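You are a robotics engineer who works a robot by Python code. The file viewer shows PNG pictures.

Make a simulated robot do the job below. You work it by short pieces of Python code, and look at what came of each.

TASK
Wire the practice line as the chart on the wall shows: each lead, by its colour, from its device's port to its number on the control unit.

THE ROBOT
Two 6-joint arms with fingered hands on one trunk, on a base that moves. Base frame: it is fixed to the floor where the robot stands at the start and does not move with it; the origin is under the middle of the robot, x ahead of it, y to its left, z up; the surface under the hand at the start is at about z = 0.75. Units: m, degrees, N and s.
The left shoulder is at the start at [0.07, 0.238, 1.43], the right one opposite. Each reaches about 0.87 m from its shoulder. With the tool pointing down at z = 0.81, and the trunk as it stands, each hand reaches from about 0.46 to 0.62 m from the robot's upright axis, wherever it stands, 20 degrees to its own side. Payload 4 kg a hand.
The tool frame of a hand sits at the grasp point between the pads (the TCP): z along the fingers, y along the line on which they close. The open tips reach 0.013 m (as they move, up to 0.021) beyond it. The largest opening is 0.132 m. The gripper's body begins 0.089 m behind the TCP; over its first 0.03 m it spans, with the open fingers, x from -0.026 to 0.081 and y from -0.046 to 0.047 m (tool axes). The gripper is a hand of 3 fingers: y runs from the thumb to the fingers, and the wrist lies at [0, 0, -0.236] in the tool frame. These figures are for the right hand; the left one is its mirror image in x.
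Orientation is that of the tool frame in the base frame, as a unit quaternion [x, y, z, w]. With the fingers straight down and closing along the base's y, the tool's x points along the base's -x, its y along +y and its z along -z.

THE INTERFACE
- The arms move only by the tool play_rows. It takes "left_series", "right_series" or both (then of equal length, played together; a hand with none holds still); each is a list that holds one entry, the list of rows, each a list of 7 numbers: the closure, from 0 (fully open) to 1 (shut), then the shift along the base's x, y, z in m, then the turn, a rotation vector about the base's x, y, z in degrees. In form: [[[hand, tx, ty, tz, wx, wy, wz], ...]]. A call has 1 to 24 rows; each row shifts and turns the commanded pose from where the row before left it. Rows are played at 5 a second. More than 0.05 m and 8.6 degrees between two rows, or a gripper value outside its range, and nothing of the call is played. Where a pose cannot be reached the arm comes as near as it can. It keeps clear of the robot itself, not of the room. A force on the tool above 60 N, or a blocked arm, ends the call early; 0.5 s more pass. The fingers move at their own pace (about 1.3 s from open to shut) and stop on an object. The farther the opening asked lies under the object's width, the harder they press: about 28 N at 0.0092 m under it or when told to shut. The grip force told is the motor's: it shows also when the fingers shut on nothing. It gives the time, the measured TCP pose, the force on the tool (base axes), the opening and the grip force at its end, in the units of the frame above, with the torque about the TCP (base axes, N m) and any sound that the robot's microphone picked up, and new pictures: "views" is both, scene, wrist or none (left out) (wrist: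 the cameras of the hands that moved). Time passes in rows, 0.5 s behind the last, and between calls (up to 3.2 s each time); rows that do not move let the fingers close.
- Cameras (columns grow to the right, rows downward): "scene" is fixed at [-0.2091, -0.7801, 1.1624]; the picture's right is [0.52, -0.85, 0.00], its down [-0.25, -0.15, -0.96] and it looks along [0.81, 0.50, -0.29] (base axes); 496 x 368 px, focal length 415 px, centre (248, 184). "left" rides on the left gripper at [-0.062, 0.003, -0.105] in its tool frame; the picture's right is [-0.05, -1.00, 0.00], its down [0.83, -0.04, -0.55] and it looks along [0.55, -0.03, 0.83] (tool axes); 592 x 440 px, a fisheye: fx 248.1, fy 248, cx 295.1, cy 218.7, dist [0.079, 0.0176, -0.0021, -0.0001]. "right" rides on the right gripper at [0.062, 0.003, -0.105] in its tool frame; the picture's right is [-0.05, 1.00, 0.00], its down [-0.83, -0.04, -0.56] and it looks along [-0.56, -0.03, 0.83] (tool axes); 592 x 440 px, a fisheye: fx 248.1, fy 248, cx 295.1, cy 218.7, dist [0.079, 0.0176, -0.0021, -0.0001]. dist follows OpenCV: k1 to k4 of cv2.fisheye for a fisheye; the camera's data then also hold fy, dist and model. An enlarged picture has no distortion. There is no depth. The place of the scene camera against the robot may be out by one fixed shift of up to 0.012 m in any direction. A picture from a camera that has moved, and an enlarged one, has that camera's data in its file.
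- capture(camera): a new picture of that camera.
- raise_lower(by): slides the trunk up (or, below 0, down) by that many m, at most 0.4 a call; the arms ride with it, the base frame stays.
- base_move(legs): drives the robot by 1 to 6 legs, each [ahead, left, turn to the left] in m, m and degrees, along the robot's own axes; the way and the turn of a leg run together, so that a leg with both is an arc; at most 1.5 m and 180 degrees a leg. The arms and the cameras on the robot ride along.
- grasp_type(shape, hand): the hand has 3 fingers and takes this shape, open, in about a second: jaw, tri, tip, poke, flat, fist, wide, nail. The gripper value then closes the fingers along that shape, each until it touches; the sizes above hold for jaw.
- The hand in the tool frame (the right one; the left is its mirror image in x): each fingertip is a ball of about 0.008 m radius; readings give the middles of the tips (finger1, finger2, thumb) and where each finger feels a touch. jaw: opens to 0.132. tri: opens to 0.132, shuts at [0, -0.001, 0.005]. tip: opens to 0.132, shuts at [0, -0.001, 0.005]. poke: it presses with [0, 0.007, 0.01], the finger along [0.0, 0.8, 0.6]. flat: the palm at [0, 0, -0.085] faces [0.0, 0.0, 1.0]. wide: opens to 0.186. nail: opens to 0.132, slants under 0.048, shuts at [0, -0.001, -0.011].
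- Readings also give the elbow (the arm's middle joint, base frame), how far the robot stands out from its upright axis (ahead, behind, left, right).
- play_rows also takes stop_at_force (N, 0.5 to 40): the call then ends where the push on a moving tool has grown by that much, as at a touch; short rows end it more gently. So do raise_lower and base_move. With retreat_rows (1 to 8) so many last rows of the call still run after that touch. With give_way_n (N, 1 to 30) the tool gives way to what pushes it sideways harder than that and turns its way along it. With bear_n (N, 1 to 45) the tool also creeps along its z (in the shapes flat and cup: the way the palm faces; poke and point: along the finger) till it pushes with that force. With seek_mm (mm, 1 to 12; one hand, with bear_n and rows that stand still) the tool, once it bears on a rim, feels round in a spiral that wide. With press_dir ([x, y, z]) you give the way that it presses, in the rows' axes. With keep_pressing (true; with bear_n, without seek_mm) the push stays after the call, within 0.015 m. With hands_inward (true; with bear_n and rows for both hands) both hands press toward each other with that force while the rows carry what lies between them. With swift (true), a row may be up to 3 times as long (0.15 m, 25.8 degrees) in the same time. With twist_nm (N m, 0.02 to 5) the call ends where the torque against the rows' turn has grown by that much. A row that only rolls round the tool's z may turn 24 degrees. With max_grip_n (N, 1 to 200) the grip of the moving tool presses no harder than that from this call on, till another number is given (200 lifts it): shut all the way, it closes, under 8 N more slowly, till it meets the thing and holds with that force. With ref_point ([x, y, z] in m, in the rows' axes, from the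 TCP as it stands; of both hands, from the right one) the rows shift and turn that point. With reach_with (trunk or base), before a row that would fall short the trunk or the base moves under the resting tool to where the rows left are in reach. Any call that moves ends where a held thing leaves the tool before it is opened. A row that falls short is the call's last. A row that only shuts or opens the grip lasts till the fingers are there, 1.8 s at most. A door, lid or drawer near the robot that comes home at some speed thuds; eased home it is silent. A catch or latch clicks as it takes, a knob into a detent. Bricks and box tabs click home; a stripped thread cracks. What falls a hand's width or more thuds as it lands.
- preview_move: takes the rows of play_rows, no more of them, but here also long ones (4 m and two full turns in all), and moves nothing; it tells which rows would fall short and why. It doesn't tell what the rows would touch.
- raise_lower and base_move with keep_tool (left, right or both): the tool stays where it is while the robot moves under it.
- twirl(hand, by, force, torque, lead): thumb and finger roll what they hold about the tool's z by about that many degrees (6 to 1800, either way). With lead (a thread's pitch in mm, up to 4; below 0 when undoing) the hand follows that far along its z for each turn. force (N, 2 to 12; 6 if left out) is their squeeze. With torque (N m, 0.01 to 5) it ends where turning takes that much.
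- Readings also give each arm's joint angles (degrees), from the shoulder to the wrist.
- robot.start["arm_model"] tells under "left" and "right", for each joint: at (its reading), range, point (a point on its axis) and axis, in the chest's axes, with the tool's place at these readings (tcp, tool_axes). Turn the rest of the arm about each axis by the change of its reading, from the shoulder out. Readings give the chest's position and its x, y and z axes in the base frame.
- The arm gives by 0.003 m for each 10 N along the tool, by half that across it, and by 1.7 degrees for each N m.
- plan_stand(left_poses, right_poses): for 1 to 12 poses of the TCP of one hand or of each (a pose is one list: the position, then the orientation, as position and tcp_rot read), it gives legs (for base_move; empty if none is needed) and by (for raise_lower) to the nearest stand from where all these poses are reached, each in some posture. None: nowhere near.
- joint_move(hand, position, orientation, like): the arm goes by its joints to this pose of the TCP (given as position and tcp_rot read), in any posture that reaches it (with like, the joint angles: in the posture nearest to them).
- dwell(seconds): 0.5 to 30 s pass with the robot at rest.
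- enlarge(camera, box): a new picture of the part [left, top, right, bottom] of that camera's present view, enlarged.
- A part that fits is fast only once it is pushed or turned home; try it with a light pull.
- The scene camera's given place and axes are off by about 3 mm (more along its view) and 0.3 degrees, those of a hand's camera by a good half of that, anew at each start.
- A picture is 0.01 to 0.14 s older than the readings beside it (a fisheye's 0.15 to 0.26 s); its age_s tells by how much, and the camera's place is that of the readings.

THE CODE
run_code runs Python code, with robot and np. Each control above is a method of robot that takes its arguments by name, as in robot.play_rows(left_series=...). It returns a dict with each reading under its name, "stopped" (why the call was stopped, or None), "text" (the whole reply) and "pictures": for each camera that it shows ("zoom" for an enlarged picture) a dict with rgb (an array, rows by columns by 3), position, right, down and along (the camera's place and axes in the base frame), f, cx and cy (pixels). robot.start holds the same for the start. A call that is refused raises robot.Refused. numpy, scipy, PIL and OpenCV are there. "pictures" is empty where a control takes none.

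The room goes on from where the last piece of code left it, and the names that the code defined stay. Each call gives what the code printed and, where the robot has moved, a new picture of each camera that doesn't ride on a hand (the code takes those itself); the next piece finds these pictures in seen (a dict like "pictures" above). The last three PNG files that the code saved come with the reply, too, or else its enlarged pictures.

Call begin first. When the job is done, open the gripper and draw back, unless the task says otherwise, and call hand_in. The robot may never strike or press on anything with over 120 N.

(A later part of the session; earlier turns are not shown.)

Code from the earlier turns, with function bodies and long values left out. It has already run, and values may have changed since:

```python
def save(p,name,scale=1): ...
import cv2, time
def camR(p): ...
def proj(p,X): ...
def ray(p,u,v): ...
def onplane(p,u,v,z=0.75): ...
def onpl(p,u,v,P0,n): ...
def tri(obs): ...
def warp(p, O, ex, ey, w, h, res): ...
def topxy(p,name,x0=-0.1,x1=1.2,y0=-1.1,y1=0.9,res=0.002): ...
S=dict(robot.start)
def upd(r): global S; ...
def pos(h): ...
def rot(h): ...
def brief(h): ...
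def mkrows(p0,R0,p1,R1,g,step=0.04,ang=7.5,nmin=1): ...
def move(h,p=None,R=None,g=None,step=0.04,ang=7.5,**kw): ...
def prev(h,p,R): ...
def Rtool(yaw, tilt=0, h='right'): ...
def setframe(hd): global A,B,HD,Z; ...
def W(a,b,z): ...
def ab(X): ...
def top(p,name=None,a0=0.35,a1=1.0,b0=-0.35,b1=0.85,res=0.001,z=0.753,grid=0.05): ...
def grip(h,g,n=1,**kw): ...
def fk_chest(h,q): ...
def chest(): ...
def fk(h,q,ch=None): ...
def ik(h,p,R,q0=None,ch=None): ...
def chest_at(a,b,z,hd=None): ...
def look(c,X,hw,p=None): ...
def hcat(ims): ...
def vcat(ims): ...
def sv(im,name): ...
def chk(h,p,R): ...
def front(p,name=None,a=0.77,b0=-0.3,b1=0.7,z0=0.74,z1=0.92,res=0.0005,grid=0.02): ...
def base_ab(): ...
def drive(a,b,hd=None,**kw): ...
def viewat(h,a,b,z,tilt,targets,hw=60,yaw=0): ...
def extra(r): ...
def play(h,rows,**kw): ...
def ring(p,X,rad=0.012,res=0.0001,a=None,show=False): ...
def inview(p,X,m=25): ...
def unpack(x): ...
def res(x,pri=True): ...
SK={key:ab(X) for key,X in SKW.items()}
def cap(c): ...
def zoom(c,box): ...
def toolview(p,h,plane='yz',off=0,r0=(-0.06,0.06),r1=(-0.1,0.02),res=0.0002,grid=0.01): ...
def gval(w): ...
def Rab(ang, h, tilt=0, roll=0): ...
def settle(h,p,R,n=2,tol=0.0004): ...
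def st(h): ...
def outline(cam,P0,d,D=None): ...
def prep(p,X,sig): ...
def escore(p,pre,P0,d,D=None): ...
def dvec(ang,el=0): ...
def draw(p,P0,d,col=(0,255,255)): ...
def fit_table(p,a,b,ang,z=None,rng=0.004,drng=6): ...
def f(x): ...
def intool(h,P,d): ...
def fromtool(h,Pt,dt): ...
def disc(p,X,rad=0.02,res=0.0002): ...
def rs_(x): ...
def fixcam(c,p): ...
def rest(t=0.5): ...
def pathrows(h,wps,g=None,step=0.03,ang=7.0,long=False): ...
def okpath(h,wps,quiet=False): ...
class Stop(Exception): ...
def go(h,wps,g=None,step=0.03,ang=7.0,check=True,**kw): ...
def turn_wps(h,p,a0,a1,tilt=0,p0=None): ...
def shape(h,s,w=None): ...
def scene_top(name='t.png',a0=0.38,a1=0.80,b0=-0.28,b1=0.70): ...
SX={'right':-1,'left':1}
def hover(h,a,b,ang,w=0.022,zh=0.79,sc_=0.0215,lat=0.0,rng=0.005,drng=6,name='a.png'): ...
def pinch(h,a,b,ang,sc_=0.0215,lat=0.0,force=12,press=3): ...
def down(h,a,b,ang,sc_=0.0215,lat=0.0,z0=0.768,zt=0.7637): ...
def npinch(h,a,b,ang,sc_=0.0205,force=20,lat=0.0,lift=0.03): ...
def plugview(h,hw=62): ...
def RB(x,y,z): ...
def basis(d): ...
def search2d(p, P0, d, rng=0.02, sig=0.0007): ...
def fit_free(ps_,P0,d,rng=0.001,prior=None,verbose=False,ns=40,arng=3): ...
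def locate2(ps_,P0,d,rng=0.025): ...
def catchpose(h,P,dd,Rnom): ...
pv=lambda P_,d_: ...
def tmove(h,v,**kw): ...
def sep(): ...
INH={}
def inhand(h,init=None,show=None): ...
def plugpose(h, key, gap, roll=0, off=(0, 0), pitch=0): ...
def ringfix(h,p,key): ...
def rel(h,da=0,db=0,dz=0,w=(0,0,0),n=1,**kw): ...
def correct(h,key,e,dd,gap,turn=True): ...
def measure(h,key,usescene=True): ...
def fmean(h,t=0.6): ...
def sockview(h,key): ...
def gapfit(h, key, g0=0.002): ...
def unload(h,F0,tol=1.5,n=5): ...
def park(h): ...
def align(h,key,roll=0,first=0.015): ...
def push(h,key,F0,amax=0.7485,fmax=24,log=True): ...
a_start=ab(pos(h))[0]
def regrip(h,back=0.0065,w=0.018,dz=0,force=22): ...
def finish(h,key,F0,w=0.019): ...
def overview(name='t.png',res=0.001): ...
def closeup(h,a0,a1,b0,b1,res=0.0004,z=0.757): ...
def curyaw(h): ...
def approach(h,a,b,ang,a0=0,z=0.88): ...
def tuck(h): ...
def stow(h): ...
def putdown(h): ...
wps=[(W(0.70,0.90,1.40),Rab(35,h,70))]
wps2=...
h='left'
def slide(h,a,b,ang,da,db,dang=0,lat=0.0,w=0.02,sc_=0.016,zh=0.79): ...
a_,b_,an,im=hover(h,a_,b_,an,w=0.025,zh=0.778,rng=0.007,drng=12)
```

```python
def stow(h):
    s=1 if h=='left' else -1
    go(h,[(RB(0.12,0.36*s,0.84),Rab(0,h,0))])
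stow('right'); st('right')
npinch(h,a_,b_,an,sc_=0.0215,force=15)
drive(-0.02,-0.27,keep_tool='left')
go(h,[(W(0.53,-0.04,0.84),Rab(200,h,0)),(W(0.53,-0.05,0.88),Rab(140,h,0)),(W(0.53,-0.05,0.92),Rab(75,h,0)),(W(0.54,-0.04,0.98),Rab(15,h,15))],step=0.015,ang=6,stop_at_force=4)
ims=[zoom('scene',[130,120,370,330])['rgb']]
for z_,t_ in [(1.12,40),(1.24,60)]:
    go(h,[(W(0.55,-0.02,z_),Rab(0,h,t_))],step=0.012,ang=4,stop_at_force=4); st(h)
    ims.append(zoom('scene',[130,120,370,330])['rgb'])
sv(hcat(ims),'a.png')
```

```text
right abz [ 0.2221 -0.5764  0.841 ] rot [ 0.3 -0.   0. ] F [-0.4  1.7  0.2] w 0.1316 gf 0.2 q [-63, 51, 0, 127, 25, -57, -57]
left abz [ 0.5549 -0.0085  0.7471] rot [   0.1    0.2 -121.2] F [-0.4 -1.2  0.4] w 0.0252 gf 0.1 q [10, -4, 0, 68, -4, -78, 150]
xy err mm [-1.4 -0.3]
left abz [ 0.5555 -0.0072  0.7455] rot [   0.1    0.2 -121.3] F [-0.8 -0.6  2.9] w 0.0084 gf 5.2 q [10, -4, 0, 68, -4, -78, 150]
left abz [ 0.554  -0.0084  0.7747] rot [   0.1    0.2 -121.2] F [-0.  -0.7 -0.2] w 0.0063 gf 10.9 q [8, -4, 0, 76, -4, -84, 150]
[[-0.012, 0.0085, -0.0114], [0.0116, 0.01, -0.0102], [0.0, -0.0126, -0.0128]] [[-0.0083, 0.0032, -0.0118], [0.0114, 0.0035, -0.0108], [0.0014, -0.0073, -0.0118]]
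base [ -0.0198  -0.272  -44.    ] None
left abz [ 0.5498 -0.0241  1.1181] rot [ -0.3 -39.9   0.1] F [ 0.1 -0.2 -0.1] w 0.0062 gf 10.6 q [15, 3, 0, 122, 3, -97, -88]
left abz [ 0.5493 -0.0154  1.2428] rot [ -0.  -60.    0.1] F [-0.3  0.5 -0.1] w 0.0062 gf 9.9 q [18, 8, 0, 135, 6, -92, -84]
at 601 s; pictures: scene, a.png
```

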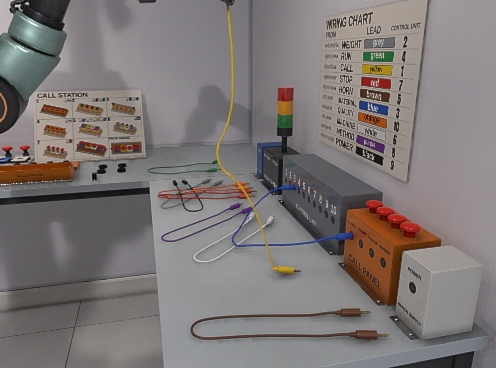

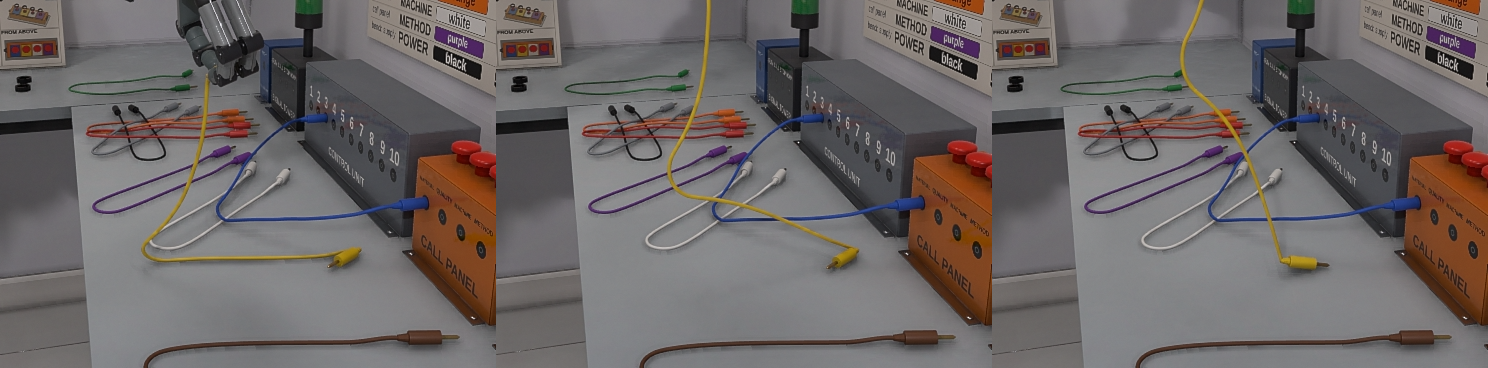

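```python
go(h,[(W(0.56,-0.01,1.44),Rab(0,h,78))],step=0.015,ang=4,stop_at_force=4); rest(1)
drive(0.02,0.10); tuck('right')
drive(0.10,0.44)
wps=[(W(0.72,0.86,1.41),Rab(30,h,70)),(W(0.68,1.03,1.38),Rab(55,h,62))]
wps2=[(W(0.68,1.03,1.31),Rab(55,h,50)),(W(0.58,1.02,1.12),Rab(45,h,25)),(W(0.52,0.98,0.97),Rab(20,h,5)),(W(0.54,0.94,0.85),Rab(0,h,0)),(W(0.55,0.935,0.772),Rab(0,h,0))]
if okpath(h,wps+wps2+[(W(0.55,0.935,0.745),Rab(0,h,0))]):
    go(h,wps); rest(2)
    go(h,wps2,step=0.02)
    putdown(h)
    go(h,[(W(0.55,0.88,0.95),Rab(0,h,0))],g=0); rest()
    sv(top(cap(h),None,0.30,0.85,0.55,1.15,0.001),'a.png')
```

```text
base [  0.0217   0.0935 -44.3   ] None
base [  0.0982   0.4379 -44.7   ] None
PREVIEW 17 left hand would fall short: row 10, 11, 12, 13 (row 10: the arm can't take that pose from this posture; short by 0.028 m and 3.0 degrees; another posture of the arm reaches the last pose; with reach_with the robot looks for a place from which the rows are in reach)
at 622 s; pictures: scene
```

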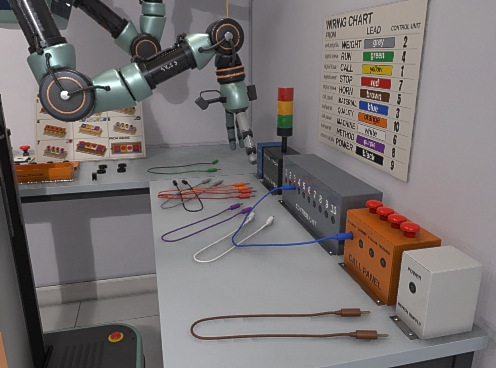

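```python
drive(0.03,0.46)
wps=[(W(0.68,0.86,1.41),Rab(25,h,65)),(W(0.68,1.02,1.38),Rab(45,h,55))]
wps2=[(W(0.68,1.02,1.30),Rab(45,h,40)),(W(0.60,1.01,1.12),Rab(35,h,15)),(W(0.53,0.98,0.97),Rab(20,h,0)),(W(0.51,0.94,0.85),Rab(0,h,0)),(W(0.51,0.935,0.772),Rab(0,h,0))]
if okpath(h,wps+wps2+[(W(0.51,0.935,0.745),Rab(0,h,0))]):
    go(h,wps); rest(2)
    go(h,wps2,step=0.02)
    putdown(h)
    go(h,[(W(0.52,0.88,0.95),Rab(0,h,0))],g=0); rest()
    sv(top(cap(h),None,0.30,0.85,0.55,1.15,0.001),'a.png')
```

```text
base [  0.0333   0.4591 -44.6   ] None
left abz [0.5116 0.9347 0.7497] rot [ 0.1  0.  -0.1] F [ 1.3 -0.1  0.6] w 0.0043 gf 13.1 q [24, 24, 0, 40, 24, -68, -110]
at 650 s; pictures: scene, a.png
```

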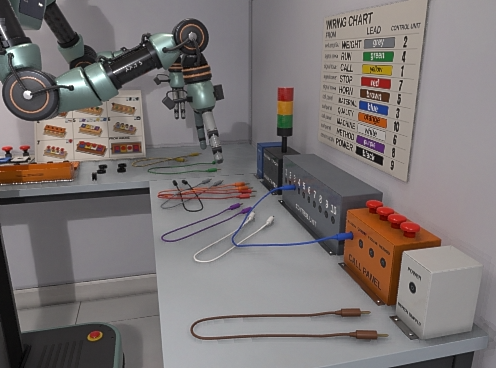

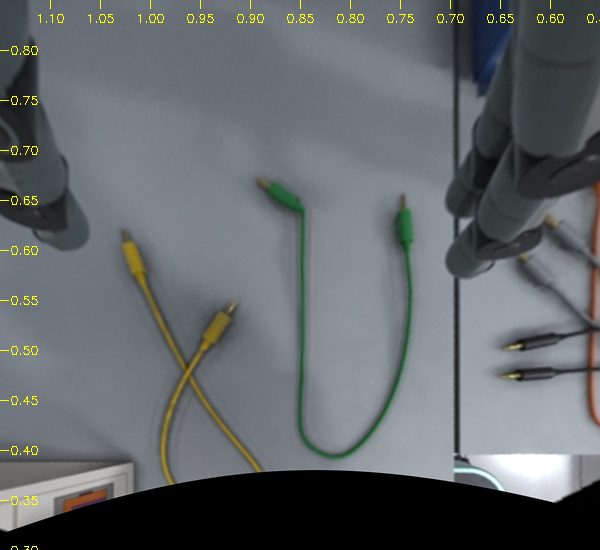

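```python
tuck('left')
drive(0.15,-0.02)
go('right',[(RB(0.50,-0.27,1.05),Rab(0,'right',30))])
go('left',[(W(0.66,0.22,0.90),Rab(0,'left',-10))]); rest()
sv(closeup('left',0.56,0.76,0.13,0.39,res=0.0003),'a.png')
```

```text
base [  0.1526  -0.0324 -44.5   ] None
at 658 s; pictures: scene, a.png
```

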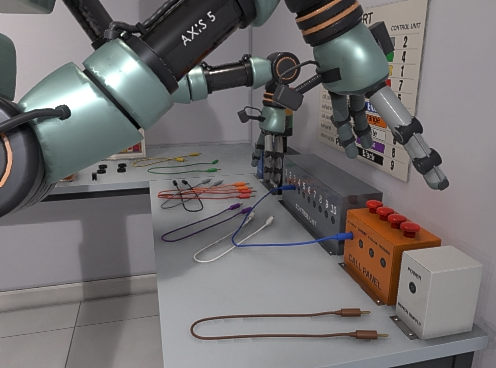

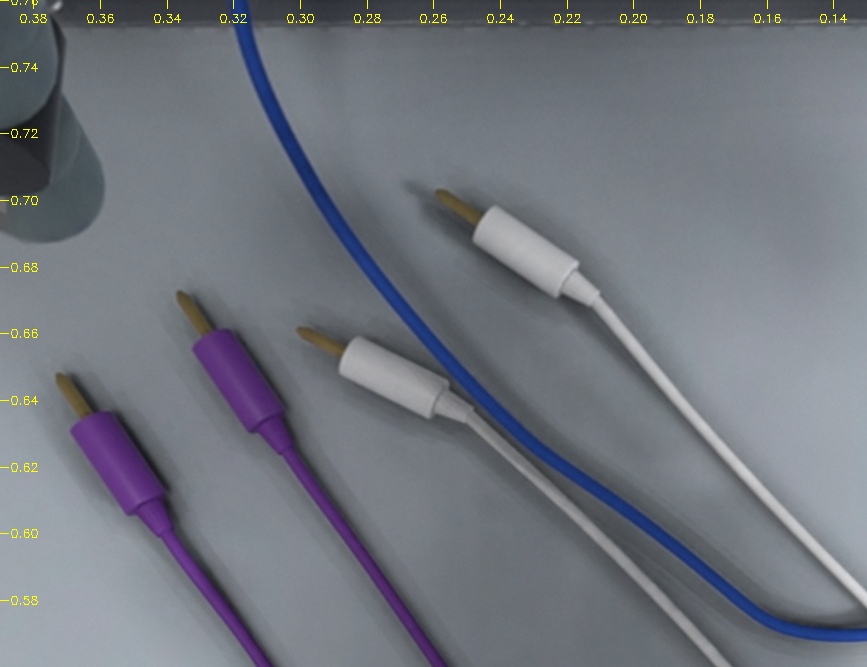

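```python
h='left'
shape(h,'jaw',0.021)
go(h,[(W(0.683,0.228,0.86),Rab(56,h))])
a_,b_,an=slide(h,0.693,0.243,56,-0.008,-0.055,-25,w=0.021,zh=0.80)
shape(h,'nail',0.025)
a_,b_,an,im=hover(h,a_,b_,an,w=0.025,zh=0.778,rng=0.007,drng=12)
```

```text
fit 0.6947 0.2464 55.6 1.73
left abz [0.6868 0.2322 0.7651] rot [ 0.4 -0.1 55.8] F [-0.4 -0.3  0.8] w 0.0222 gf 0.2 q [25, 3, 0, 49, 2, -75, -36]
xy err mm [ 0.9 -0.8]
left abz [0.6784 0.1777 0.7679] rot [ 0.   0.  30.3] F [-0.1  0.  -0.4] w 0.0072 gf 3.1 q [23, -3, 0, 54, -3, -76, -58]
fit 0.6926 0.1853 30.1 1.67
at 684 s; pictures: scene, s.png, a.png
```

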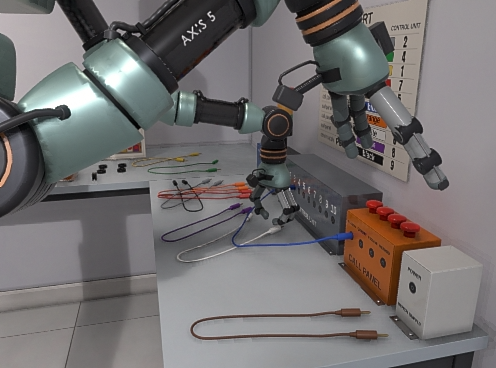

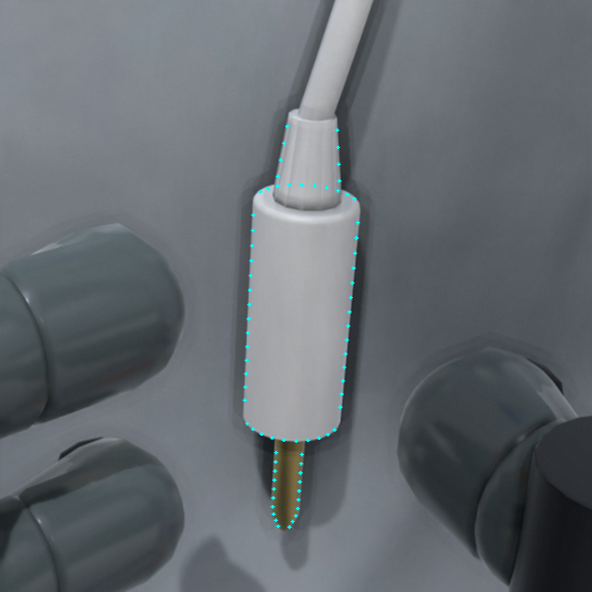

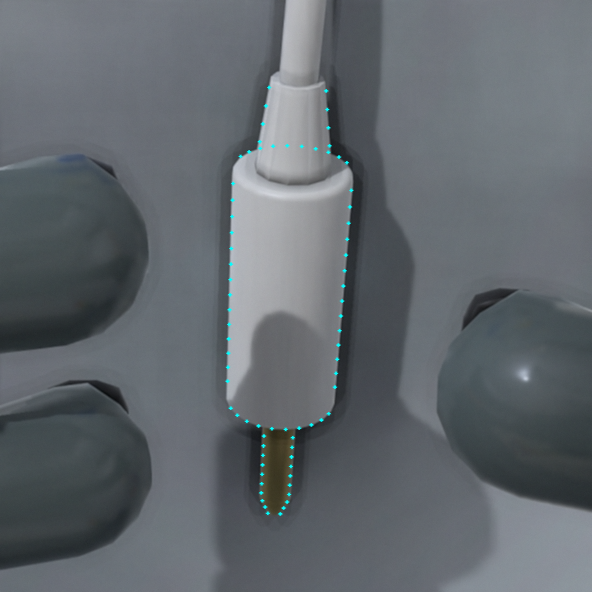

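```python
def liftout(h,a,b,zs=((1.12,40),(1.26,60),(1.36,72),(1.45,80)),box=(130,120,370,330)):
    ims=[]
    for z_,t_ in zs:
        go(h,[(W(a,b,z_),Rab(0,h,t_))],step=0.01,ang=4,stop_at_force=4); rest()
        ims.append(zoom('scene',box)['rgb'][:,60:440])
    st(h); return hcat(ims)
npinch(h,a_,b_,an,sc_=0.0215,force=15)
go(h,[(W(0.66,0.18,0.86),Rab(15,h,0)),(W(0.66,0.19,0.95),Rab(0,h,10))],step=0.012,stop_at_force=4)
drive(0.03,-0.05,keep_tool='left',stop_at_force=5)
sv(liftout(h,0.60,0.18),'a.png')
```

```text
left abz [0.6754 0.1741 0.7475] rot [-0.2 -0.2 30.3] F [ 1.  -0.3  2. ] w 0.0247 gf 0.0 q [24, -3, 0, 48, -3, -72, -57]
xy err mm [ 1.2 -0.1]
left abz [0.6753 0.174  0.7475] rot [-0.2 -0.2 30.3] F [0.1 0.4 2.9] w 0.0082 gf 1.3 q [24, -3, 0, 48, -3, -72, -57]
left abz [0.6728 0.1753 0.7753] rot [-0.2 -0.2 30.3] F [-0.2 -0.4  0.9] w 0.0061 gf 15.1 q [21, -3, 0, 58, -3, -79, -57]
[[-0.0129, 0.0086, -0.0105], [0.0116, 0.0094, -0.0109], [0.0002, -0.013, -0.0129]] [[-0.0105, 0.0027, -0.0106], [0.0108, 0.004, -0.0122], [-0.0001, -0.0072, -0.0132]]
base [  0.0263  -0.0434 -44.7   ] None
left abz [0.5975 0.1826 1.4499] rot [ -0.2 -80.1   0.1] F [0.2 0.2 0.1] w 0.0064 gf 14.8 q [43, -4, 0, 138, -4, -101, -93]
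at 730 s; pictures: scene, a.png
```

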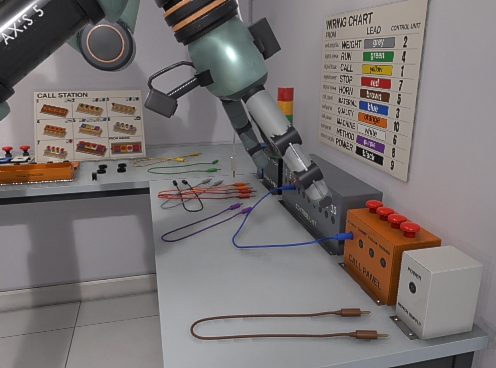

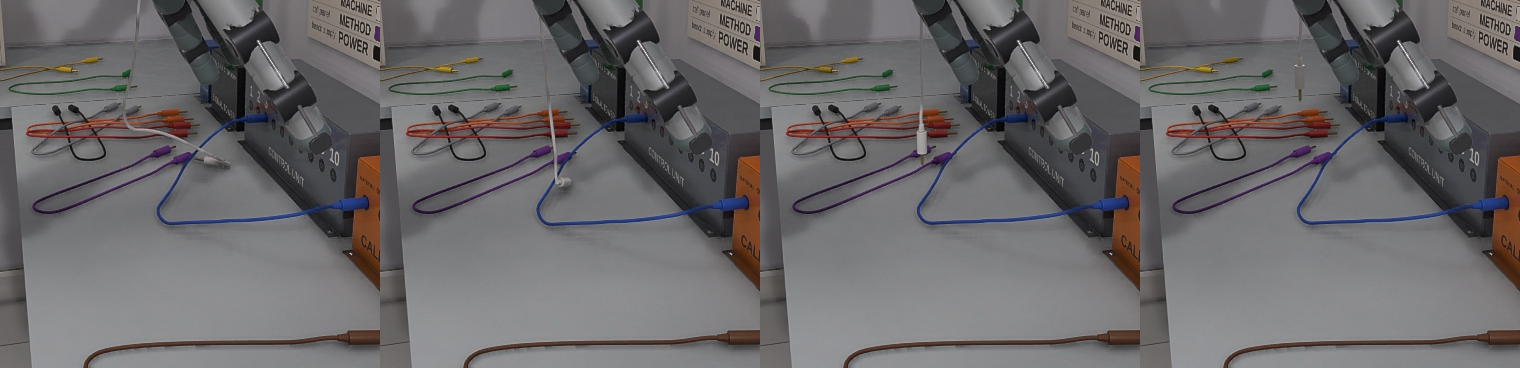

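```python
def other(h): return 'right' if h=='left' else 'left'
def precatch(hh):
    c=other(hh); s=1 if c=='left' else -1
    go(hh,[(RB(0.58,-0.2*s,1.47),Rab(15*s,hh,80)),(RB(0.50,0.0,1.50),Rab(80*s,hh,85))],step=0.025)
    shape(c,'jaw',0.05)
    go(c,[(RB(0.48,0.28*s,0.94),Rab(0,c,0)),(RB(0.48,0.28*s,0.94),Rab(55*s,c,0)),(RB(0.48,0.28*s,0.94),Rab(105*s,c,0)),(RB(0.475,0.07*s,0.972),Rab(105*s,c,-90))]); rest(4)
    return pos(hh)+W(-0.007,-0.013*s,-0.5484)
def locate1(c,P,dd,rng=0.02,hw=70):
    v=look(c,P-0.006*dd,hw); best=[]
    for k_ in ((0.9,1.0,1.1) if rng>0.008 else (1.0,)):
        Pk=v['position']+(P-v['position'])*k_; u,w,s=search2d(v,Pk,dd,rng); best.append((s,v['position']+ray(v,u,w)*np.linalg.norm(Pk-v['position'])))
    P=max(best,key=lambda t:t[0])[1]
    pv=lambda P_,d_: 0.002*np.degrees(np.linalg.norm(np.cross(d_,-Z)))**2
    P,dd,sc=fit_free([v],P,dd,prior=pv); Pt,dt=intool(c,P,dd); print('hanging: tool mm',(Pt*1000).round(1),'dir',np.degrees(ab(dd)[:2]).round(1),'sc %.2f'%sc)
    return P,dd,draw(v,P,dd)
drive(0.03,0.045)
P=precatch('left')
P,dd,im=locate1('right',P,-Z,0.025,75); print(ab(P-pos('left')))
sv(im,'a.png')
```

```text
base [  0.0301   0.0446 -44.3   ] None
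hanging: tool mm [-16.7  -0.2  69.2] dir [0.3 0.8] sc 1.36
[-0.006  -0.0037 -0.5425]
at 751 s; pictures: scene, a.png
```

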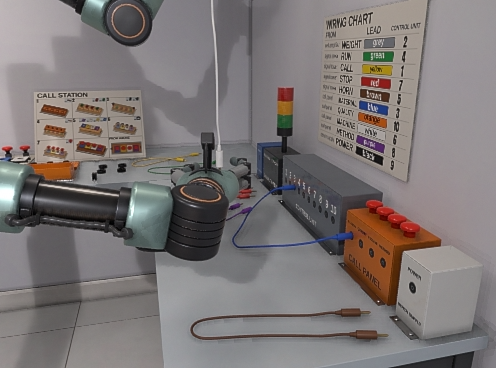

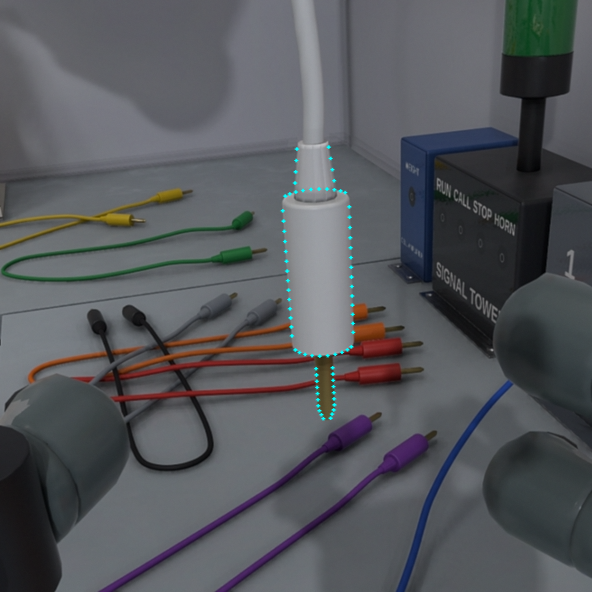

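```python
SC_=0.0235
def catch(c,P,dd,zt=0.0043,sc_=0.0235):
    s=1 if c=='left' else -1; Rn=Rab(105*s,c,-90); tgt=np.array([SX[c]*sc_,-0.0008,zt])
    G,Rg=catchpose(c,P,dd,Rn); G=P-Rg.apply(tgt+[0,0,0.022]); go(c,[(G,Rg)],g=gval(0.04),step=0.015); rest(1)
    P,dd,im=locate1(c,P,dd,0.008,62)
    G,Rg=catchpose(c,P,dd,Rn); G=P-Rg.apply(tgt); go(c,[(G,Rg)],g=gval(0.03),step=0.008); rest(0.5)
    for i in range(5):
        P,dd,im=locate1(c,P,dd,0.005,62); e=intool(c,P,dd)[0]-tgt
        if abs(e[0])<0.0009 and abs(e[1])<0.0018 and abs(e[2])<0.001: break
        if np.linalg.norm(e)>0.008: sv(im,'a.png'); raise Stop('catch far off')
        tmove(c,e)
    grip(c,1.0,1,max_grip_n=5); rest(); t1=S.get(c+'_touch')
    grip(c,1.0,2,max_grip_n=22); r=rest(1); st(c); print(t1,r.get(c+'_touch'))
    v=plugview(c); pv=lambda P_,d_: 0.002*np.degrees(np.linalg.norm(np.cross(d_,dd)))**2+0.02*((intool(c,P_-0.015*d_,d_)[0][2]-0.004)*1000)**2
    P,dd2,sc=fit_free([v],P,dd,prior=pv); INH[c]=intool(c,P,dd2); print('in hand',(INH[c][0]*1000).round(1),np.degrees(INH[c][1][1:]).round(1),round(sc,2))
    return hcat([im,draw(v,P,dd2)])
sv(catch('right',P,dd),'a.png')
```

```text
hanging: tool mm [-21.2   1.4  32.5] dir [0.1 0.4] sc 1.49
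hanging: tool mm [-24.5  -1.9   0.7] dir [0.  0.3] sc 1.36
hanging: tool mm [-21.9  -1.1   3.8] dir [0.1 0.3] sc 1.36
hanging: tool mm [-25.2  -1.1   3.7] dir [0.  0.2] sc 1.37
hanging: tool mm [-23.6  -2.2   5.3] dir [0.1 0.4] sc 1.36
right abz [0.5253 0.0378 0.9813] rot [ 81.1  61.6 -79.7] F [-1.2  0.8  0.2] w 0.0054 gf 22.2 q [5, 0, 0, 73, 94, -75, -13]
[[0.0096, 0.0051, 0.0079], [-0.0113, 0.0071, 0.0073], [-0.0003, -0.0049, 0.0075]] [[0.0107, 0.0047, 0.0073], [-0.0119, 0.0067, 0.0073], [0.0004, -0.0048, 0.0056]]
in hand [-22.5  -1.2   3.3] [-1.4 -3. ] 1.02
at 760 s; pictures: scene, a.png
```

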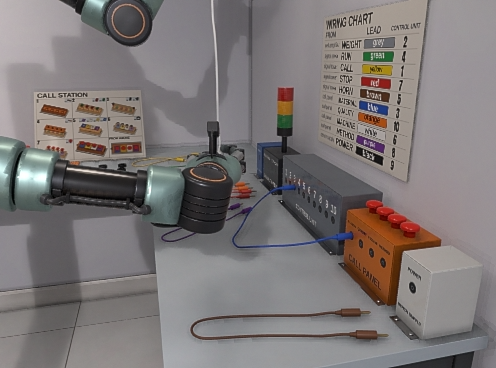

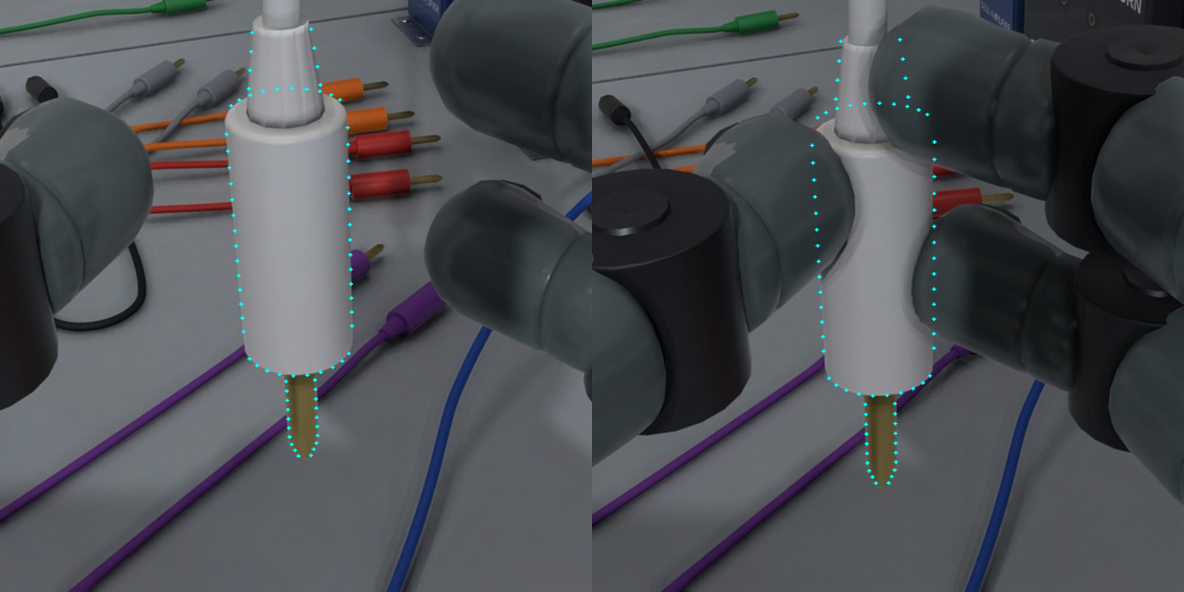

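```python
def touchz(c,n=3):
    zs=[]
    for i in range(n):
        r=rest(0.5); t=r.get(c+'_touch')
        if t: zs+= [x[2] for x in t if x is not None and len(x)==3]
    return np.mean(zs) if zs else None
def closeup_catch(c,P,dd,zt,sc_):
    for att in range(4):
        tgt=np.array([SX[c]*sc_,-0.0008,zt])
        for i in range(7):
            P,dd,im=locate1(c,P,dd,0.005,62); e=intool(c,P,dd)[0]-tgt
            if abs(e[0])<0.0011 and abs(e[1])<0.002 and abs(e[2])<0.0012 or i==6: break
            if np.linalg.norm(e)>0.010: sv(im,'a.png'); raise Stop('catch far off')
            tmove(c,e*0.7); rest()
        zl=intool(c,P,dd)[0][2]
        grip(c,1.0,1,max_grip_n=5); tz=touchz(c); print('touch z',tz,'seen z',round(zl,4))
        if tz is not None and 0.0028<tz<0.0053: break
        grip(c,gval(0.03),2); rest(2)
        if tz is None: raise Stop('no touch')
        zt=zl-(tz-0.0041)*1.7
    else: raise Stop('no good seat')
    grip(c,1.0,2,max_grip_n=22); tz=touchz(c,2); st(c); print('touch z',tz)
    v=plugview(c); pv=lambda P_,d_: 0.002*np.degrees(np.linalg.norm(np.cross(d_,dd)))**2+0.02*((intool(c,P_-0.015*d_,d_)[0][2]-(2*tz-0.0045))*1000)**2
    P,dd2,sc=fit_free([v],P,dd,prior=pv); INH[c]=intool(c,P,dd2); print('in hand',(INH[c][0]*1000).round(1),np.degrees(INH[c][1][1:]).round(1),round(sc,2))
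    return hcat([im,draw(v,P,dd2)])
def catch(c,P,dd,zt=0.003,sc_=0.0235):
    s=1 if c=='left' else -1; Rn=Rab(105*s,c,-90); tgt=np.array([SX[c]*sc_,-0.0008,zt])
    G,Rg=catchpose(c,P,dd,Rn); G=P-Rg.apply(tgt+[0,0,0.022]); go(c,[(G,Rg)],g=gval(0.04),step=0.015); rest(1)
    P,dd,im=locate1(c,P,dd,0.008,62)
    G,Rg=catchpose(c,P,dd,Rn); G=P-Rg.apply(tgt+[0,0,0.002]); go(c,[(G,Rg)],g=gval(0.03),step=0.008); rest(0.5)
    return closeup_catch(c,P,dd,zt,sc_)
grip('right',gval(0.03),2); rest(2)
P,dd=fromtool('right',*INH['right'])
sv(closeup_catch('right',P,-Z,0.001,0.022),'a.png')
```

```text
hanging: tool mm [-23.6  -2.5   6.5] dir [-1.7  0.5] sc 1.37
hanging: tool mm [-20.8   0.5   1.7] dir [-1.7  0.8] sc 1.35
hanging: tool mm [-21.2  -0.4   1.5] dir [-2.   0.1] sc 1.35
touch z 0.004577777777777778 seen z 0.0015
right abz [0.5249 0.0415 0.9792] rot [ 81.   61.7 -79.6] F [ 0.2  0.1 -0.8] w 0.0068 gf 21.7 q [5, -1, 0, 73, 93, -75, -13]
touch z 0.004566666666666667
in hand [-23.8  -0.7   4.3] [-2.5 -1.2] 0.72
at 771 s; pictures: scene, a.png
```

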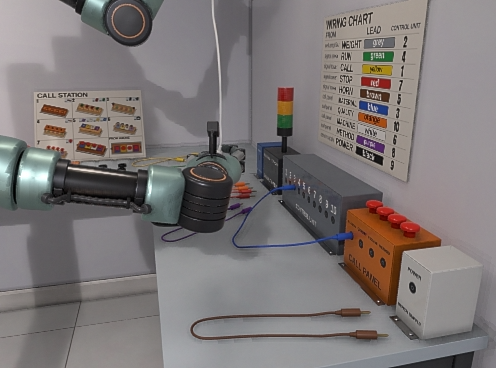

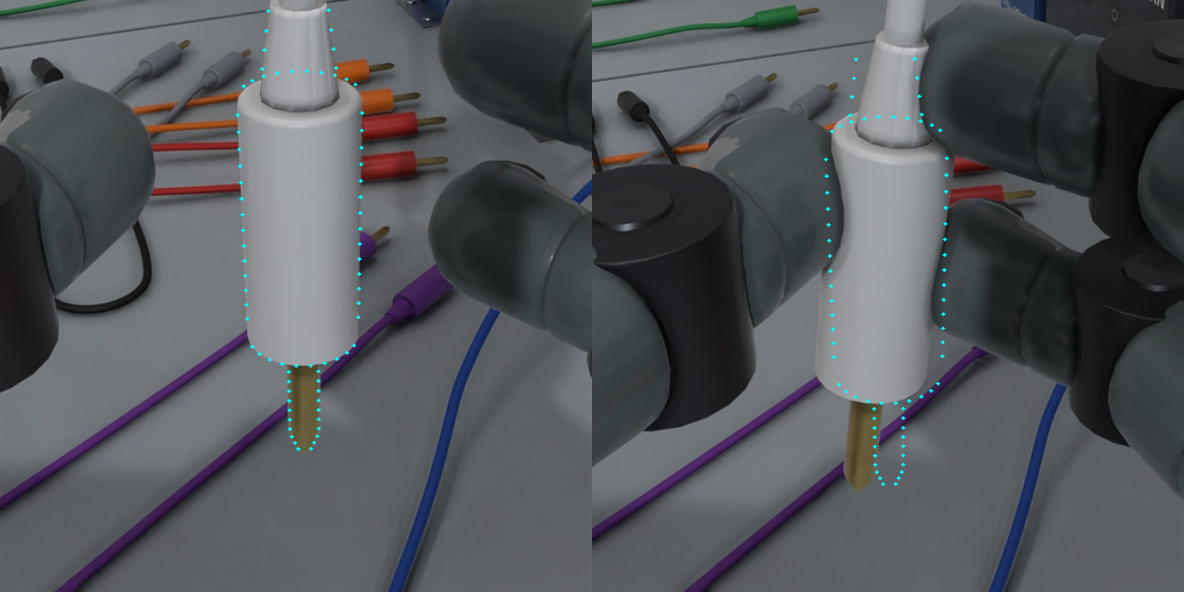

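```python
def refit(h,zc=None,v=None):
    rest(); v=v or plugview(h); nail=S[h+'_shape']=='nail'
    if zc is None:
        tz=touchz(h,2); zc=(tz+(tz+0.0117)*0.9) if nail else (2*tz-0.0045)
    best=[]
    for yw in np.radians(np.arange(-12,12.1,2)):
        dt=np.array([SX[h]*np.cos(yw),np.sin(yw),0]); P,dd=fromtool(h,np.array([SX[h]*0.022,-0.001+0.015*np.sin(yw),zc]),dt)
        u,w,s=search2d(v,P,dd,0.006,0.0005); n=rot(h).apply([0,0,1.]); best.append((s,onpl(v,u,w,P,n),dd))
    s,P,dd=max(best,key=lambda t:t[0]); Ri=rot(h).inv(); p0=pos(h)
    pv=lambda P_,d_: 0.004*np.degrees(Ri.apply(d_)[2])**2+0.02*((Ri.apply(P_-0.015*d_-p0)[2]-zc)*1000)**2
    P,dd,sc=fit_free([v],P,dd,prior=pv,ns=10,arng=1); INH[h]=intool(h,P,dd)
    print('in hand',h,(INH[h][0]*1000).round(1),np.degrees(INH[h][1][1:]).round(1),round(sc,2),'zc',round(zc,4))
    return draw(v,P,dd)
def postcatch(hh):
    c=other(hh); s=1 if c=='left' else -1
    go(hh,[(RB(0.52,-0.04*s,1.33),Rab(65*s,hh,75)),(RB(0.58,-0.15*s,1.17),Rab(35*s,hh,50))],step=0.025)
    go(c,[(RB(0.50,0.10*s,0.97),Rab(105*s,c,-45)),(RB(0.52,0.18*s,0.95),Rab(90*s,c,0))],step=0.025)
    go(hh,[(RB(0.56,-0.14*s,0.97),Rab(0,hh,0,25*s))],step=0.025)
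    go(c,[(RB(0.53,0.21*s,0.93),Rab(45*s,c,0)),(RB(0.50,0.21*s,0.91),Rab(0,c,0))],step=0.025)
    go(hh,[(RB(0.50,-0.19*s,0.91),Rab(0,hh,0,5*s))],step=0.025); sep()
postcatch('left')
drive(0.17,0.045)
sv(hcat([refit('left'),refit('right')]),'a.png'); st('left'); st('right')
```

```text
sep 0.399
base [  0.1717   0.0436 -44.2   ] None
in hand left [27.7 -2.2 -8.3] [-3.9 -0.9] 0.91 zc -0.008
in hand right [-22.4  -2.2   2.9] [-7.6 -3.2] 1.3 zc 0.0041
left abz [0.6736 0.2366 0.9092] rot [-5.2 -0.   0.2] F [-0.3  0.3  0.3] w 0.0055 gf 15.3 q [16, -4, 0, 89, 1, -105, -88]
right abz [ 0.671  -0.1614  0.91  ] rot [-0.1 -0.1  0. ] F [-0.1  0.9  0. ] w 0.0068 gf 21.9 q [15, -5, 0, 90, -5, -106, -90]
at 796 s; pictures: scene, a.png
```

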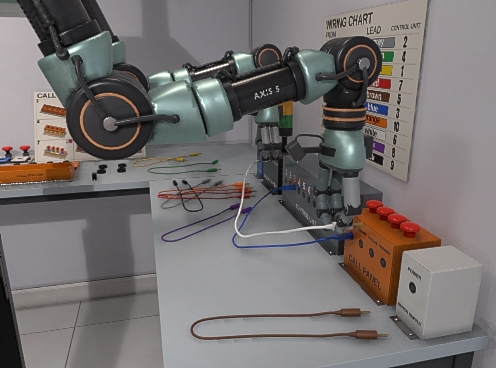

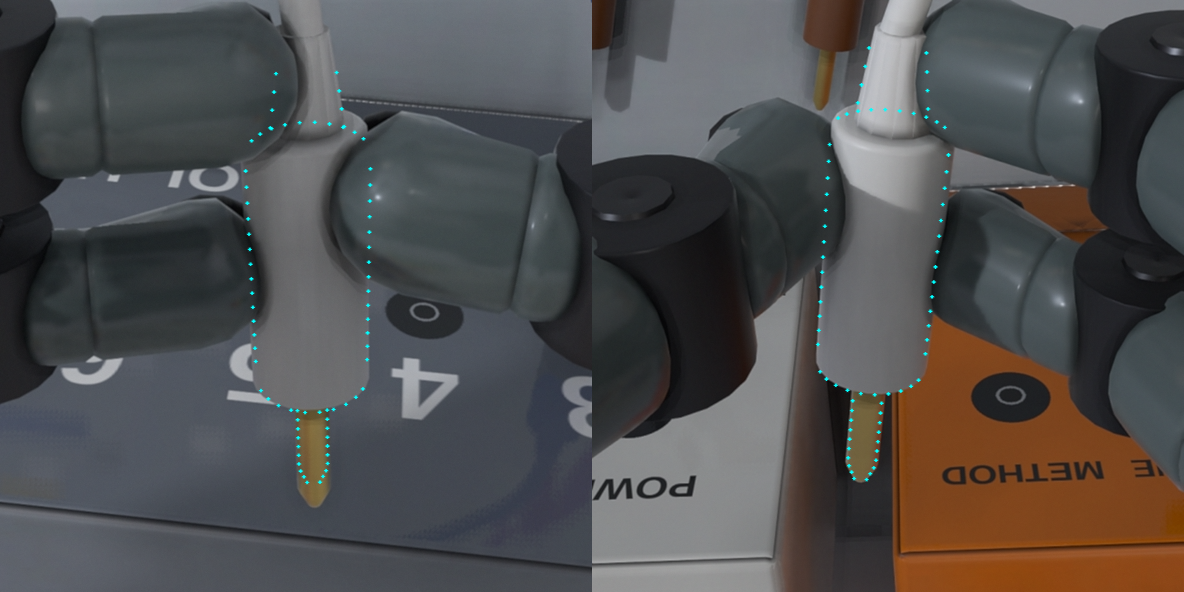

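```python
def insert(h,key,amax=0.7485):
    global a_start
    F0=fmean(h,1); a_start=ab(pos(h))[0]
    sn=push(h,key,F0,amax=amax)
    return sn,F0
h='right'; key='MACHINE'
go(h,[(W(0.68,-0.10,0.84),Rab(0,h))])
e,im=align(h,key); st(h)
sv(im,'a.png')
```

```text
PREVIEW 2 right hand would fall short: row 2 (row 2: the arm would meet the robot's body; short by 0.04 m and 0.0 degrees; the last pose is in reach with the trunk moved by 0.1 m; with reach_with the robot looks for a place from which the rows are in reach)
Traceback (most recent call last):
  File "code78", line 8, in <module>
    go(h,[(W(0.68,-0.10,0.84),Rab(0,h))])
    ~~^^^^^^^^^^^^^^^^^^^^^^^^^^^^^^^^^^^
  File "code30", line 33, in go
    if check and not okpath(h,wps): raise Stop('path not reachable')
                                    ^^^^^^^^^^^^^^^^^^^^^^^^^^^^^^^^
Stop: path not reachable
at 796 s; pictures: scene
```

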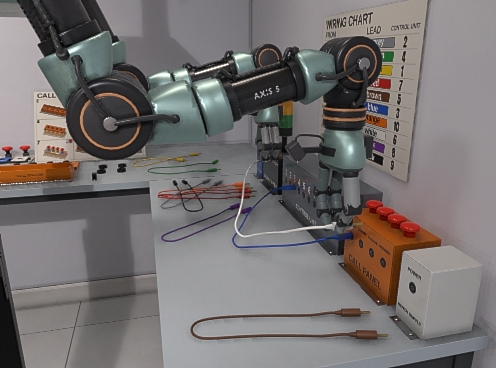

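```python
def standfor(h,key,lat=0.19,a=0.16):
    s=1 if h=='left' else -1
    drive(a,SK[key][1]-s*lat)
    go(h,[(W(0.685,SK[key][1],0.86),Rab(0,h))])
standfor(h,key)
e,im=align(h,key); st(h)
sv(im,'a.png')
```

```text
base [  0.1602   0.0896 -44.6   ] None
tip-socket mm [-16.3   0.6  -1.9] dir [-0.1 -1.3] sc 1.18 ring 0.94 shift [-1.2  0.2 -1.2] inhand [-22.8  -1.3   1.7]
tip-socket mm [-4.9 -0.2 -0.8] dir [-0.2  0. ] sc 1.16 ring 0.92 shift [-0.3  1.2 -0.2] inhand [-21.9  -3.4   2.3]
tip-socket mm [-2.8  0.6 -0.4] dir [-0.2 -0.1] sc 1.18 ring 0.91 shift [ 0.7 -0.1  0.6] inhand [-20.6  -1.3   3.7]
tip-socket mm [-2.5 -0.1  1.3] dir [-0.2 -0. ] sc 1.21 ring 0.75 shift [-0.1 -0.6 -0.1] inhand [-21.8  -1.1   2.2]
tip-socket mm [-3.2  0.5  0.1] dir [-0.2 -0. ] sc 1.19 ring 0.91 shift [-0.3 -0.2 -0.3] inhand [-21.9  -2.    3.3]
right abz [ 0.7267 -0.1008  0.8242] rot [0.1 2.  7.6] F [ 0.3 -0.  -0.3] w 0.0068 gf 22.1 q [32, -5, 0, 50, -4, -84, -94]
at 806 s; pictures: scene, a.png
```

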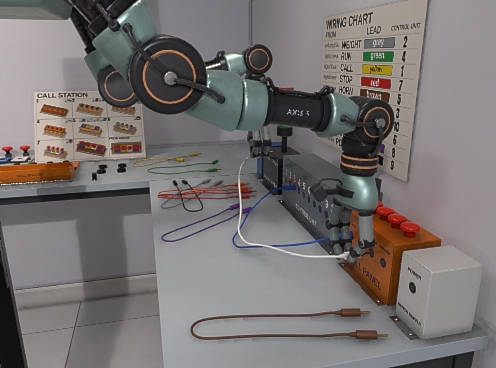

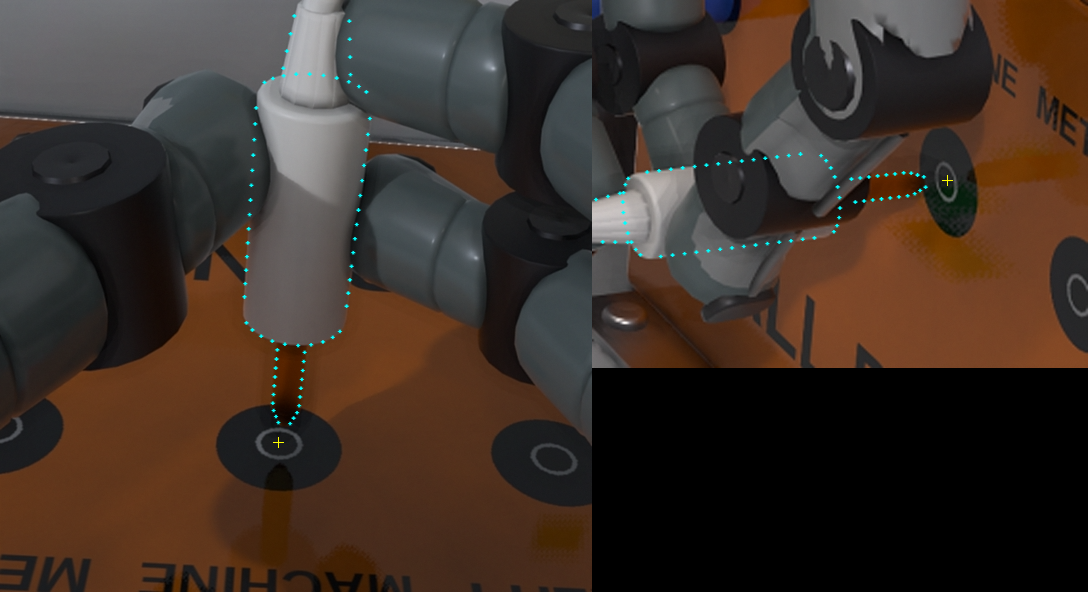

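```python
sn,F0=insert(h,key,amax=0.7495)
if sn:
    im=finish(h,key,F0); sv(cv2.resize(im,None,fx=.6,fy=.6,interpolation=cv2.INTER_AREA),'a.png')
else: sv(sockview(h,key),'a.png')
```

```text
a 730.3 F [-1.  0. -0.]; a 733.5 F [-2. -1. -0.]; a 735.3 F [-4. -3. -0.]; a 738.6 F [-6. -2. -0.]; a 742.1 F [-4. -2.  0.]; a 741.6 F [-6. -2.  0.]; a 745.3 F [-10.  -1.  -0.]; a 745.7 F [-10.  -1.   0.]; a 744.9 F [-12.  -1.   1.];  >> heard: snap
 a 749.3 F [-10.  -1.   1.];
snapped True
unloaded [-5.  -2.2  0. ] [ 0.7488 -0.1017  0.8222]
pull: moved -0.2 mm, F [ 3.8  1.3 -0.7]
at 831 s; pictures: scene, a.png
```

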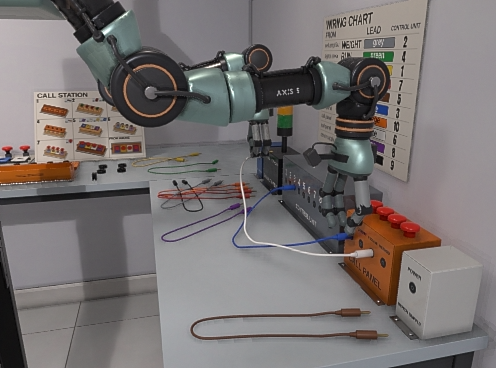

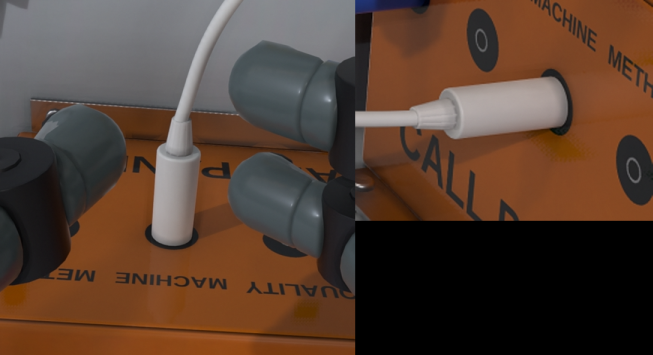

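```python
go('right',[(W(0.64,-0.13,0.95),Rab(0,'right',10))],g=0)
h='left'; key='6'
standfor(h,key)
go('right',[(W(0.63,-0.10,0.92),Rab(35,'right',15)),(W(0.68,0.02,0.89),Rab(75,'right',35))]); rest(); st('right')
def refit2(h,cam2,pitches=range(-20,21,5),hw2=45):
    rest(); v=plugview(h); P,dd=fromtool(h,*INH[h]); v2=look(cam2,P-0.005*dd,hw2 if cam2!='scene' else 18); best=[]
    e,u=basis(dd)
    for pt in np.radians(list(pitches)):
        d2=np.cos(pt)*dd+np.sin(pt)*u; ob=[]; s=0
        for p in(v,v2):
            uu,vv,sc=search2d(p,P,d2,0.009,0.0005); ob.append((p,uu,vv)); s+=sc
        X,er=tri(ob); best.append((s-100*er[0],X,d2))
    s,P,dd=max(best,key=lambda t:t[0]); P,dd,sc=fit_free([v,v2],P,dd); INH[h]=intool(h,P,dd)
    print('in hand',h,(INH[h][0]*1000).round(1),np.degrees(INH[h][1][1:]).round(1),round(sc,2))
    return hcat([draw(v,P,dd),draw(v2,P,dd)])
sv(refit2(h,'right'),'a.png')
```

```text
base [  0.1606   0.0054 -44.1   ] None
PREVIEW 4 right hand would fall short: row 1, 2, 3, 4 (row 1: the arm would meet the robot's body; short by 0.02 m and 6.0 degrees; no clear posture reaches the last pose from here; it does with the base 0.071 m ahead and 0.071 to the left; it does with the tool turned by [13.0, -5.0, 6.0] degrees about the base axes; with reach_with the robot looks for a place from which the rows are in reach)
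Traceback (most recent call last):
  File "code81", line 5, in <module>
    go('right',[(W(0.63,-0.10,0.92),Rab(35,'right',15)),(W(0.68,0.02,0.89),Rab(75,'right',35))]); rest(); st('right')
    ~~^^^^^^^^^^^^^^^^^^^^^^^^^^^^^^^^^^^^^^^^^^^^^^^^^^^^^^^^^^^^^^^^^^^^^^^^^^^^^^^^^^^^^^^^^^
  File "code30", line 33, in go
    if check and not okpath(h,wps): raise Stop('path not reachable')
                                    ^^^^^^^^^^^^^^^^^^^^^^^^^^^^^^^^
Stop: path not reachable
at 835 s; pictures: scene
```

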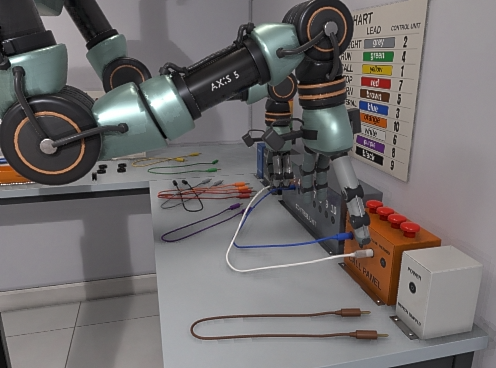

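```python
def refit2(h,cam2,pitches=range(-20,21,5),hw2=32):
    rest(); v=plugview(h); P,dd=fromtool(h,*INH[h]); v2=look(cam2,P-0.005*dd,hw2 if cam2!='scene' else 18); best=[]
    e,u=basis(dd)
    for pt in np.radians(list(pitches)):
        d2=np.cos(pt)*dd+np.sin(pt)*u; ob=[]; s=0
        for p in(v,v2):
            uu,vv,sc=search2d(p,P,d2,0.009,0.0005); ob.append((p,uu,vv)); s+=sc
        X,er=tri(ob); best.append((s-100*er[0],X,d2))
    s,P,dd=max(best,key=lambda t:t[0]); P,dd,sc=fit_free([v,v2],P,dd); INH[h]=intool(h,P,dd)
    print('in hand',h,(INH[h][0]*1000).round(1),np.degrees(INH[h][1][1:]).round(1),round(sc,2))
    return hcat([draw(v,P,dd),draw(v2,P,dd)])
go('right',[(W(0.67,-0.14,0.94),Rab(35,'right',25)),(W(0.69,-0.04,0.92),Rab(75,'right',55))]); rest(); st('right')
sv(refit2(h,'right'),'a.png')
```

```text
right abz [ 0.6892 -0.041   0.9189] rot [ 35.7 -46.8  68.5] F [-0.1 -0.9  0.5] w 0.1314 gf 0.0 q [11, 0, 0, 80, 54, -78, -170]
in hand left [ 23.6  -4.4 -10.3] [-4.5 -8.9] 0.96
at 840 s; pictures: scene, a.png
```

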